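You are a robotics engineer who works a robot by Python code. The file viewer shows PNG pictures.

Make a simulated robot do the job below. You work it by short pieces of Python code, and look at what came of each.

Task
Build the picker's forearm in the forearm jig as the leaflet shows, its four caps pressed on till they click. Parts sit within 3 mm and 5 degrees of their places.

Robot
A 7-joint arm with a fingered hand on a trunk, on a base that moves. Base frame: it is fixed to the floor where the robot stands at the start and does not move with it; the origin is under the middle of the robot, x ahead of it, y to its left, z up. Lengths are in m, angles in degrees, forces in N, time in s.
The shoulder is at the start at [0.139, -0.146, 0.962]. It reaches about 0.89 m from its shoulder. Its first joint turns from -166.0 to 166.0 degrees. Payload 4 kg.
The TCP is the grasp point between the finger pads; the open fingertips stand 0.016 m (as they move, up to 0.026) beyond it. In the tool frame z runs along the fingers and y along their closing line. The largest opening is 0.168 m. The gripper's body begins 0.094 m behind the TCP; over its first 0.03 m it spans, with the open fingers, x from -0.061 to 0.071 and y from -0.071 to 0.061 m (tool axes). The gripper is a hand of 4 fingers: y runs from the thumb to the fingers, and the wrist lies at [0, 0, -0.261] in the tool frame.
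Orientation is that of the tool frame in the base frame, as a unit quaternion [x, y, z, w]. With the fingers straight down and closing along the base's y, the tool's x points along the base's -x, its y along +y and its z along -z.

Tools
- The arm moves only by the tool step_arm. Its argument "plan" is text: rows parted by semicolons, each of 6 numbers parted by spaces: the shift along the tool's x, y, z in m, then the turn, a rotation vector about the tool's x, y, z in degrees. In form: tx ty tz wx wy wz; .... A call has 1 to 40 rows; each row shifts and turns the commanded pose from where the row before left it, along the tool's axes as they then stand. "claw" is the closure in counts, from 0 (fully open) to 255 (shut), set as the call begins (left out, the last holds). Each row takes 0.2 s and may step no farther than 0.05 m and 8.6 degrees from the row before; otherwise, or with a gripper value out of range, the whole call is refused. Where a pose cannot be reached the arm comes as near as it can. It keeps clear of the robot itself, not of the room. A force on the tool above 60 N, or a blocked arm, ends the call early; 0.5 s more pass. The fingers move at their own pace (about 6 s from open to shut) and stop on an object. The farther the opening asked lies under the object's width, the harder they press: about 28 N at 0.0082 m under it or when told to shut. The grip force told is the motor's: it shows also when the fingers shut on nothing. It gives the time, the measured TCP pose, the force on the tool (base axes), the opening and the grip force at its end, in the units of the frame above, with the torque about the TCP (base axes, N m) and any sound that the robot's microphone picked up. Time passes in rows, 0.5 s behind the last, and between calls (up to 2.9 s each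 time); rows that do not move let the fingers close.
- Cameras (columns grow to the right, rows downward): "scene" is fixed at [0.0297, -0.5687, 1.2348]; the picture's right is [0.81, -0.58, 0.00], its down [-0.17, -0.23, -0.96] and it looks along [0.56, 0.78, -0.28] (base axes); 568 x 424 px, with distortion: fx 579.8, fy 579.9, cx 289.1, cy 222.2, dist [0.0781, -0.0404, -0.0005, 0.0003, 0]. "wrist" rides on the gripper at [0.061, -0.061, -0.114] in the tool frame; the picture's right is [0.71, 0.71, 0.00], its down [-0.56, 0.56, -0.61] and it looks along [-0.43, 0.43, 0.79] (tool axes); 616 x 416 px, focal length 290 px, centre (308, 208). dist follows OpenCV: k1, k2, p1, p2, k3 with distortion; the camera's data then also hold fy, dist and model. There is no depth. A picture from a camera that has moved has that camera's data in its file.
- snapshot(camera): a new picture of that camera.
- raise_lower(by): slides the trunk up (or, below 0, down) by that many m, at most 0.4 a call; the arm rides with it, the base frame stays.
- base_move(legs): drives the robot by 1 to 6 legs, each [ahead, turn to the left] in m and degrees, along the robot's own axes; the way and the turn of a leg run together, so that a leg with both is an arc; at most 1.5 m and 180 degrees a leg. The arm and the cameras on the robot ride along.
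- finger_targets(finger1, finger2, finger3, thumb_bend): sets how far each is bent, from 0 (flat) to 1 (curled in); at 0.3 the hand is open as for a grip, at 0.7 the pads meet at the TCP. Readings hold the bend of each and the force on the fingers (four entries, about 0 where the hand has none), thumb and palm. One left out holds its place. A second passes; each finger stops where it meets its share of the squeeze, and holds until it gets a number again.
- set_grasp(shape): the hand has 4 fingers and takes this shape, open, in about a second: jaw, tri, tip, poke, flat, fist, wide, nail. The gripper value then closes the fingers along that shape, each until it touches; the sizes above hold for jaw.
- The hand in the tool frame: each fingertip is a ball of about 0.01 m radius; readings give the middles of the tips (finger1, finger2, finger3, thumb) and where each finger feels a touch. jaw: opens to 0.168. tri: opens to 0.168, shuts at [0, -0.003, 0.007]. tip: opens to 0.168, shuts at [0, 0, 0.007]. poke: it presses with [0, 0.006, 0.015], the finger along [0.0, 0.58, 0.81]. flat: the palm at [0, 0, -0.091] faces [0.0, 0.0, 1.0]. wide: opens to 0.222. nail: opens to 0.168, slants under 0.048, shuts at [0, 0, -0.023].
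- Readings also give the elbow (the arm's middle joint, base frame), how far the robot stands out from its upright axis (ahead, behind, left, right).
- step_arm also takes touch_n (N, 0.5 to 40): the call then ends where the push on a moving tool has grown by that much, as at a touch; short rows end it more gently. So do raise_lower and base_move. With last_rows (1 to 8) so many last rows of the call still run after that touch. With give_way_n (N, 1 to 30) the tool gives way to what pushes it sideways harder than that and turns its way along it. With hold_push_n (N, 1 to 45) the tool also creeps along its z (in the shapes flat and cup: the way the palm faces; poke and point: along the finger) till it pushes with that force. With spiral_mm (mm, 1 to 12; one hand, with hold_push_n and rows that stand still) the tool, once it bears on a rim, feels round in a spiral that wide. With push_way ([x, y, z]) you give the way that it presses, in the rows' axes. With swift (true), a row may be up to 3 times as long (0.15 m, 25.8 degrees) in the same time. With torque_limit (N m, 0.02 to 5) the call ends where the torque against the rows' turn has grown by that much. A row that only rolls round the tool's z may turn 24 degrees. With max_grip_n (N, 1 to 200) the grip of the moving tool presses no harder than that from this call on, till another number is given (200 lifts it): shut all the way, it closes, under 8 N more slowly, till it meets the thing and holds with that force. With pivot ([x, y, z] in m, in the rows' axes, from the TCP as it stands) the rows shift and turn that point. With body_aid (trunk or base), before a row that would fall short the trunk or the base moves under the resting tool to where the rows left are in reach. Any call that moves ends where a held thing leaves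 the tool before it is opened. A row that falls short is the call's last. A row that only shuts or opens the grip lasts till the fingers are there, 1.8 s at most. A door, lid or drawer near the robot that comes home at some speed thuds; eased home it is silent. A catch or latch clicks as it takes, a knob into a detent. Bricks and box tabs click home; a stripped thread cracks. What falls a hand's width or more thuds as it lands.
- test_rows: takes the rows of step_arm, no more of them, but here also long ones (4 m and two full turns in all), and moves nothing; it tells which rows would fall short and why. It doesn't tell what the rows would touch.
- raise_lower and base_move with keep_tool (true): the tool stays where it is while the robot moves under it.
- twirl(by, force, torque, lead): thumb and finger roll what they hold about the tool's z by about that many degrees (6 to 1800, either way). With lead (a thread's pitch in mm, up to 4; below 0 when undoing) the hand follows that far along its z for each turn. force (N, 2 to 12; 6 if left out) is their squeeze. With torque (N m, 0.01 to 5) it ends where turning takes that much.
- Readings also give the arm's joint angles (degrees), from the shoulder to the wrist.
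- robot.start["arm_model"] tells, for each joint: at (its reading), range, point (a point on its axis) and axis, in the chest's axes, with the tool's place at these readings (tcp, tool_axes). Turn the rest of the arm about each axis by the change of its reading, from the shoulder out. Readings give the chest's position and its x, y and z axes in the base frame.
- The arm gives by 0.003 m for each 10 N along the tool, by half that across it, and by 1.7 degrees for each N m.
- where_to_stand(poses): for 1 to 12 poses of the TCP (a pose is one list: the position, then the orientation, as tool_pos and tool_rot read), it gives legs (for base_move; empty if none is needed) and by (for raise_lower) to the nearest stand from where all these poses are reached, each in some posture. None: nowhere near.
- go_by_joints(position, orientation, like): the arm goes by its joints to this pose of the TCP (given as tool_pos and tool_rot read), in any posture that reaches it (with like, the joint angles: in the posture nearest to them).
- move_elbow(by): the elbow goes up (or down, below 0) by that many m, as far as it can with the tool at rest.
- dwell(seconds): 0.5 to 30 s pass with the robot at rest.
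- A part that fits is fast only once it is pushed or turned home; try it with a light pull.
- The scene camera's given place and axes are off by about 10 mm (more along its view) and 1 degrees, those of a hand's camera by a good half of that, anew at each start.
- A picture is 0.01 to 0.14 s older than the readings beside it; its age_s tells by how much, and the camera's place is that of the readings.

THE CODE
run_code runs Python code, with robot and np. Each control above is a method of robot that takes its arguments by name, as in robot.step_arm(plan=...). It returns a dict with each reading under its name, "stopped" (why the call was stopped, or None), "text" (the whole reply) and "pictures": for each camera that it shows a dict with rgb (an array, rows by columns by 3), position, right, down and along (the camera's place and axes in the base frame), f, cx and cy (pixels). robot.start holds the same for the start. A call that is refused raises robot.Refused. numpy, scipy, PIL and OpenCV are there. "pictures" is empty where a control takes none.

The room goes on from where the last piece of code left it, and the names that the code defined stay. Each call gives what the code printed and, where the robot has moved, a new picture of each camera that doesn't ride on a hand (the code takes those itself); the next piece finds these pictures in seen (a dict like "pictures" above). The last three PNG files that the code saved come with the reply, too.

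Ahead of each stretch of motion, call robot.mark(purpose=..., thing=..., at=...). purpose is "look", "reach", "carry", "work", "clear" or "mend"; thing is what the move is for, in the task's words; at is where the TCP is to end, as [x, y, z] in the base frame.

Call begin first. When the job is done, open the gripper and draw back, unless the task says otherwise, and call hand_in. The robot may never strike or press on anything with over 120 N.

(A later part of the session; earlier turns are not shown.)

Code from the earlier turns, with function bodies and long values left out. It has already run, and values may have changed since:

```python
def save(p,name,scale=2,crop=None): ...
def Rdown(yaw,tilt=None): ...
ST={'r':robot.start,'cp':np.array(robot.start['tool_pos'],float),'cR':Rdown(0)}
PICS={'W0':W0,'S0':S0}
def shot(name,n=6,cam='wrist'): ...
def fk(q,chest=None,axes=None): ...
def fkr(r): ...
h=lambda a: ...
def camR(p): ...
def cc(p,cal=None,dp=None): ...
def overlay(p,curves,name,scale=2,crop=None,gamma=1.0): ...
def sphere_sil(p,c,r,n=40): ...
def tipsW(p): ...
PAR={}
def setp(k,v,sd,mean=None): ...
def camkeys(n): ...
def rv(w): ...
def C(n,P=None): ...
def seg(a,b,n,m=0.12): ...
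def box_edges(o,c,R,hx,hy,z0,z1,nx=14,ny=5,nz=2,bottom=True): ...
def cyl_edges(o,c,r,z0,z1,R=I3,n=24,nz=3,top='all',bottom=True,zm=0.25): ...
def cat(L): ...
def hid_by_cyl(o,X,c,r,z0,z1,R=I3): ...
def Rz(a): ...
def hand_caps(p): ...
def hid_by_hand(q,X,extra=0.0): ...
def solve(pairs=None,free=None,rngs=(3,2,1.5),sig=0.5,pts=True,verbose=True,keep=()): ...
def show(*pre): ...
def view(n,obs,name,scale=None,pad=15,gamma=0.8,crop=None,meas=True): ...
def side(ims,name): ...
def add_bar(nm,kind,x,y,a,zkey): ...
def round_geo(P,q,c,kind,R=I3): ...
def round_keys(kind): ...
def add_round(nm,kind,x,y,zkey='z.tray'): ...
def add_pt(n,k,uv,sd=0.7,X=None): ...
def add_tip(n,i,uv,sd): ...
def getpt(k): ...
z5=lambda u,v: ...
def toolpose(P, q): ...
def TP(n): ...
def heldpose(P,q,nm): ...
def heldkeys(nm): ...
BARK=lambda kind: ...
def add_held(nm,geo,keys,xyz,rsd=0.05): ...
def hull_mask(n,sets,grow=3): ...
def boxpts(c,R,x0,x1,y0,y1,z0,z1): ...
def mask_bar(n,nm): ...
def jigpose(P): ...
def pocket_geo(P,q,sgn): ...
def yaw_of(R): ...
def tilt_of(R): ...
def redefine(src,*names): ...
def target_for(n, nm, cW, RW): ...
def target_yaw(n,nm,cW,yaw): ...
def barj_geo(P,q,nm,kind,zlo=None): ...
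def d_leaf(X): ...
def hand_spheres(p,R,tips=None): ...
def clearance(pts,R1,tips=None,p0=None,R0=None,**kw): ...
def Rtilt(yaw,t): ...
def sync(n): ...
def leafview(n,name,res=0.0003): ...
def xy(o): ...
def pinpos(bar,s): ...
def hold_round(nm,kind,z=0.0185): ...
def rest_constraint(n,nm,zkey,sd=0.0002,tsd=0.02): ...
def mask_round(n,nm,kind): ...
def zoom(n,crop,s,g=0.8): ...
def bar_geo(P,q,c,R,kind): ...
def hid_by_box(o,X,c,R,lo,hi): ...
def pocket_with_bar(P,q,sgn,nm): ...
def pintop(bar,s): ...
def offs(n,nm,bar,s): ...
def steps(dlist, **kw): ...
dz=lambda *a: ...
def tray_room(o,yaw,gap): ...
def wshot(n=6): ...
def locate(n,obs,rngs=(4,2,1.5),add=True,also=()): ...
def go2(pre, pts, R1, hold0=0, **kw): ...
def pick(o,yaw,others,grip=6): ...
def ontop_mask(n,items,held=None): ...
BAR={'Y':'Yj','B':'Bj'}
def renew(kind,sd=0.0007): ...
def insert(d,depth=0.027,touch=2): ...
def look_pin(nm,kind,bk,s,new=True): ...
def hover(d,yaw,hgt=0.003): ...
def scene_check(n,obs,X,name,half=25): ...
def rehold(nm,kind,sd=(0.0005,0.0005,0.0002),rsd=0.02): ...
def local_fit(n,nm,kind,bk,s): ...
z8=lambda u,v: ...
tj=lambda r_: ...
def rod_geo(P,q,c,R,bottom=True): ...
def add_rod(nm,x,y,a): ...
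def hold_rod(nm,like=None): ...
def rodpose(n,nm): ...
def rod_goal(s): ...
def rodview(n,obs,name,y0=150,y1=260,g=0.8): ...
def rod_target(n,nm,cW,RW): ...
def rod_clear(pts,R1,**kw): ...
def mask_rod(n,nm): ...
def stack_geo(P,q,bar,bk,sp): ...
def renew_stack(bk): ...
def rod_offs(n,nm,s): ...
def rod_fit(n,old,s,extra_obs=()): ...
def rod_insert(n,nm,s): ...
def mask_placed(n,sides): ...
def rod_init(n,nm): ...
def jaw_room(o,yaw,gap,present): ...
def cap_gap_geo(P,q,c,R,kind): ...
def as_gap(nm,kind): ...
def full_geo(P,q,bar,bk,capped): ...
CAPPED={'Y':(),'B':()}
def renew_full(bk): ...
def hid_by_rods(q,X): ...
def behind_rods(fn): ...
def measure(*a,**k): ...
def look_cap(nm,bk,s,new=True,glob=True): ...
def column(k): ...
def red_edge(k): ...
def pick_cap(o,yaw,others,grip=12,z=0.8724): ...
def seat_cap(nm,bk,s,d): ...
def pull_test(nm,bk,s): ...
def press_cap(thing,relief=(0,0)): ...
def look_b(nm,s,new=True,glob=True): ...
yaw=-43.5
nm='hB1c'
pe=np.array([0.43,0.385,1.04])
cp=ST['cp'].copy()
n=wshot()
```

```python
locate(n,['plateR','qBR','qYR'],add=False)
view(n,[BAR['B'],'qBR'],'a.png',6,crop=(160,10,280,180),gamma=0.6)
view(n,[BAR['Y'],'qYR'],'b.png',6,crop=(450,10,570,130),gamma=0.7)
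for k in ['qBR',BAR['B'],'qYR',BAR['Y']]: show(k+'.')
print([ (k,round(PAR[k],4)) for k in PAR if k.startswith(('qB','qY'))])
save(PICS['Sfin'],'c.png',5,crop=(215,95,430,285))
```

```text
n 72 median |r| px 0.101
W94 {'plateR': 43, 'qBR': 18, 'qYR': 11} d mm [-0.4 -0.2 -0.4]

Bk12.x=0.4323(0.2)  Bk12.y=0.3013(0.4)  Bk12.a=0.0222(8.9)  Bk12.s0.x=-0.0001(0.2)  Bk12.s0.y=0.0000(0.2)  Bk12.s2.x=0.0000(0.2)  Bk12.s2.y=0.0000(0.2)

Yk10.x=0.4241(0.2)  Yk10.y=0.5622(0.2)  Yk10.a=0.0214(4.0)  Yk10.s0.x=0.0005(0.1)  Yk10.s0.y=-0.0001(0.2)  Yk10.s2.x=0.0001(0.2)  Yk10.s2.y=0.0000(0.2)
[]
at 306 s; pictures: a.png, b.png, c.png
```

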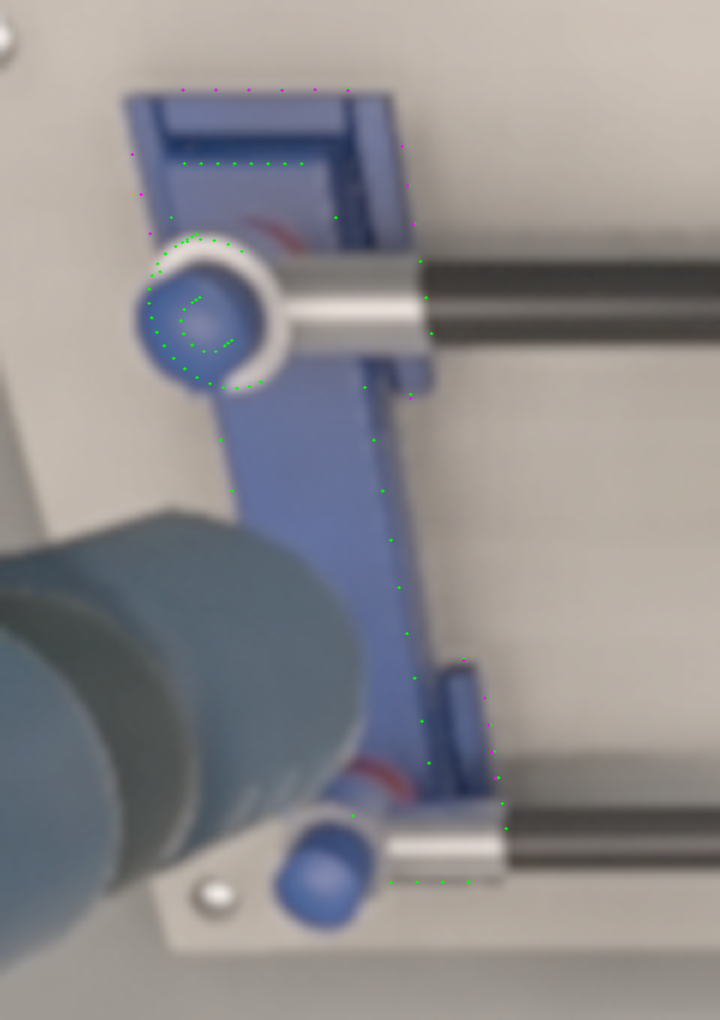

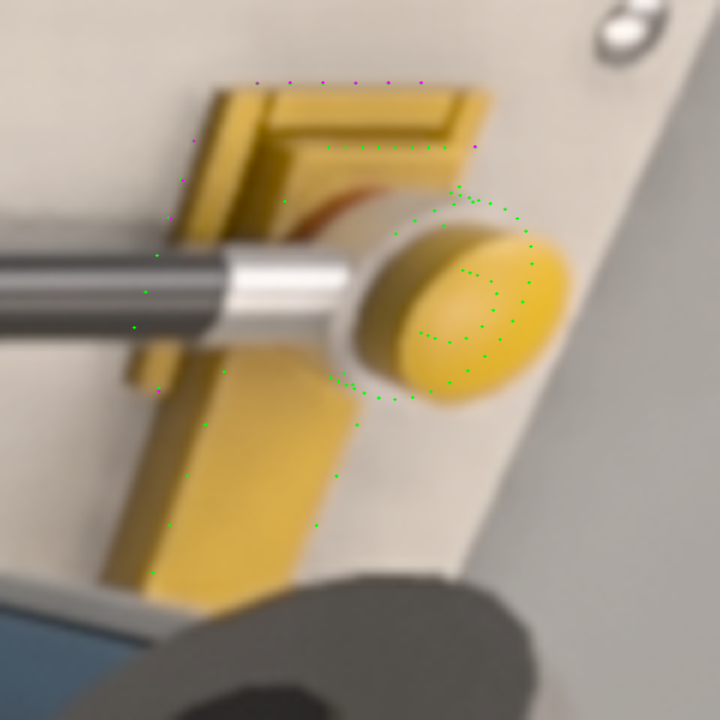

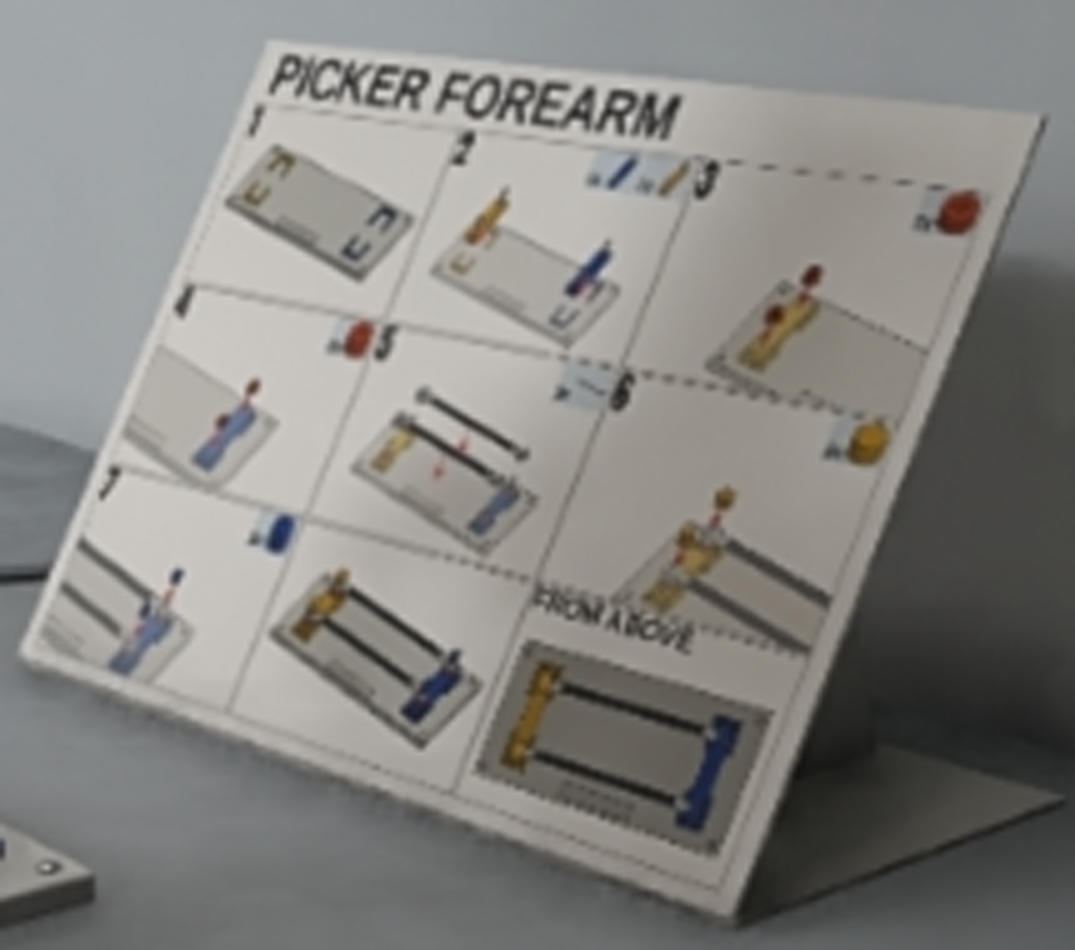

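Request:
hand_in()

```text
Handed in.
```

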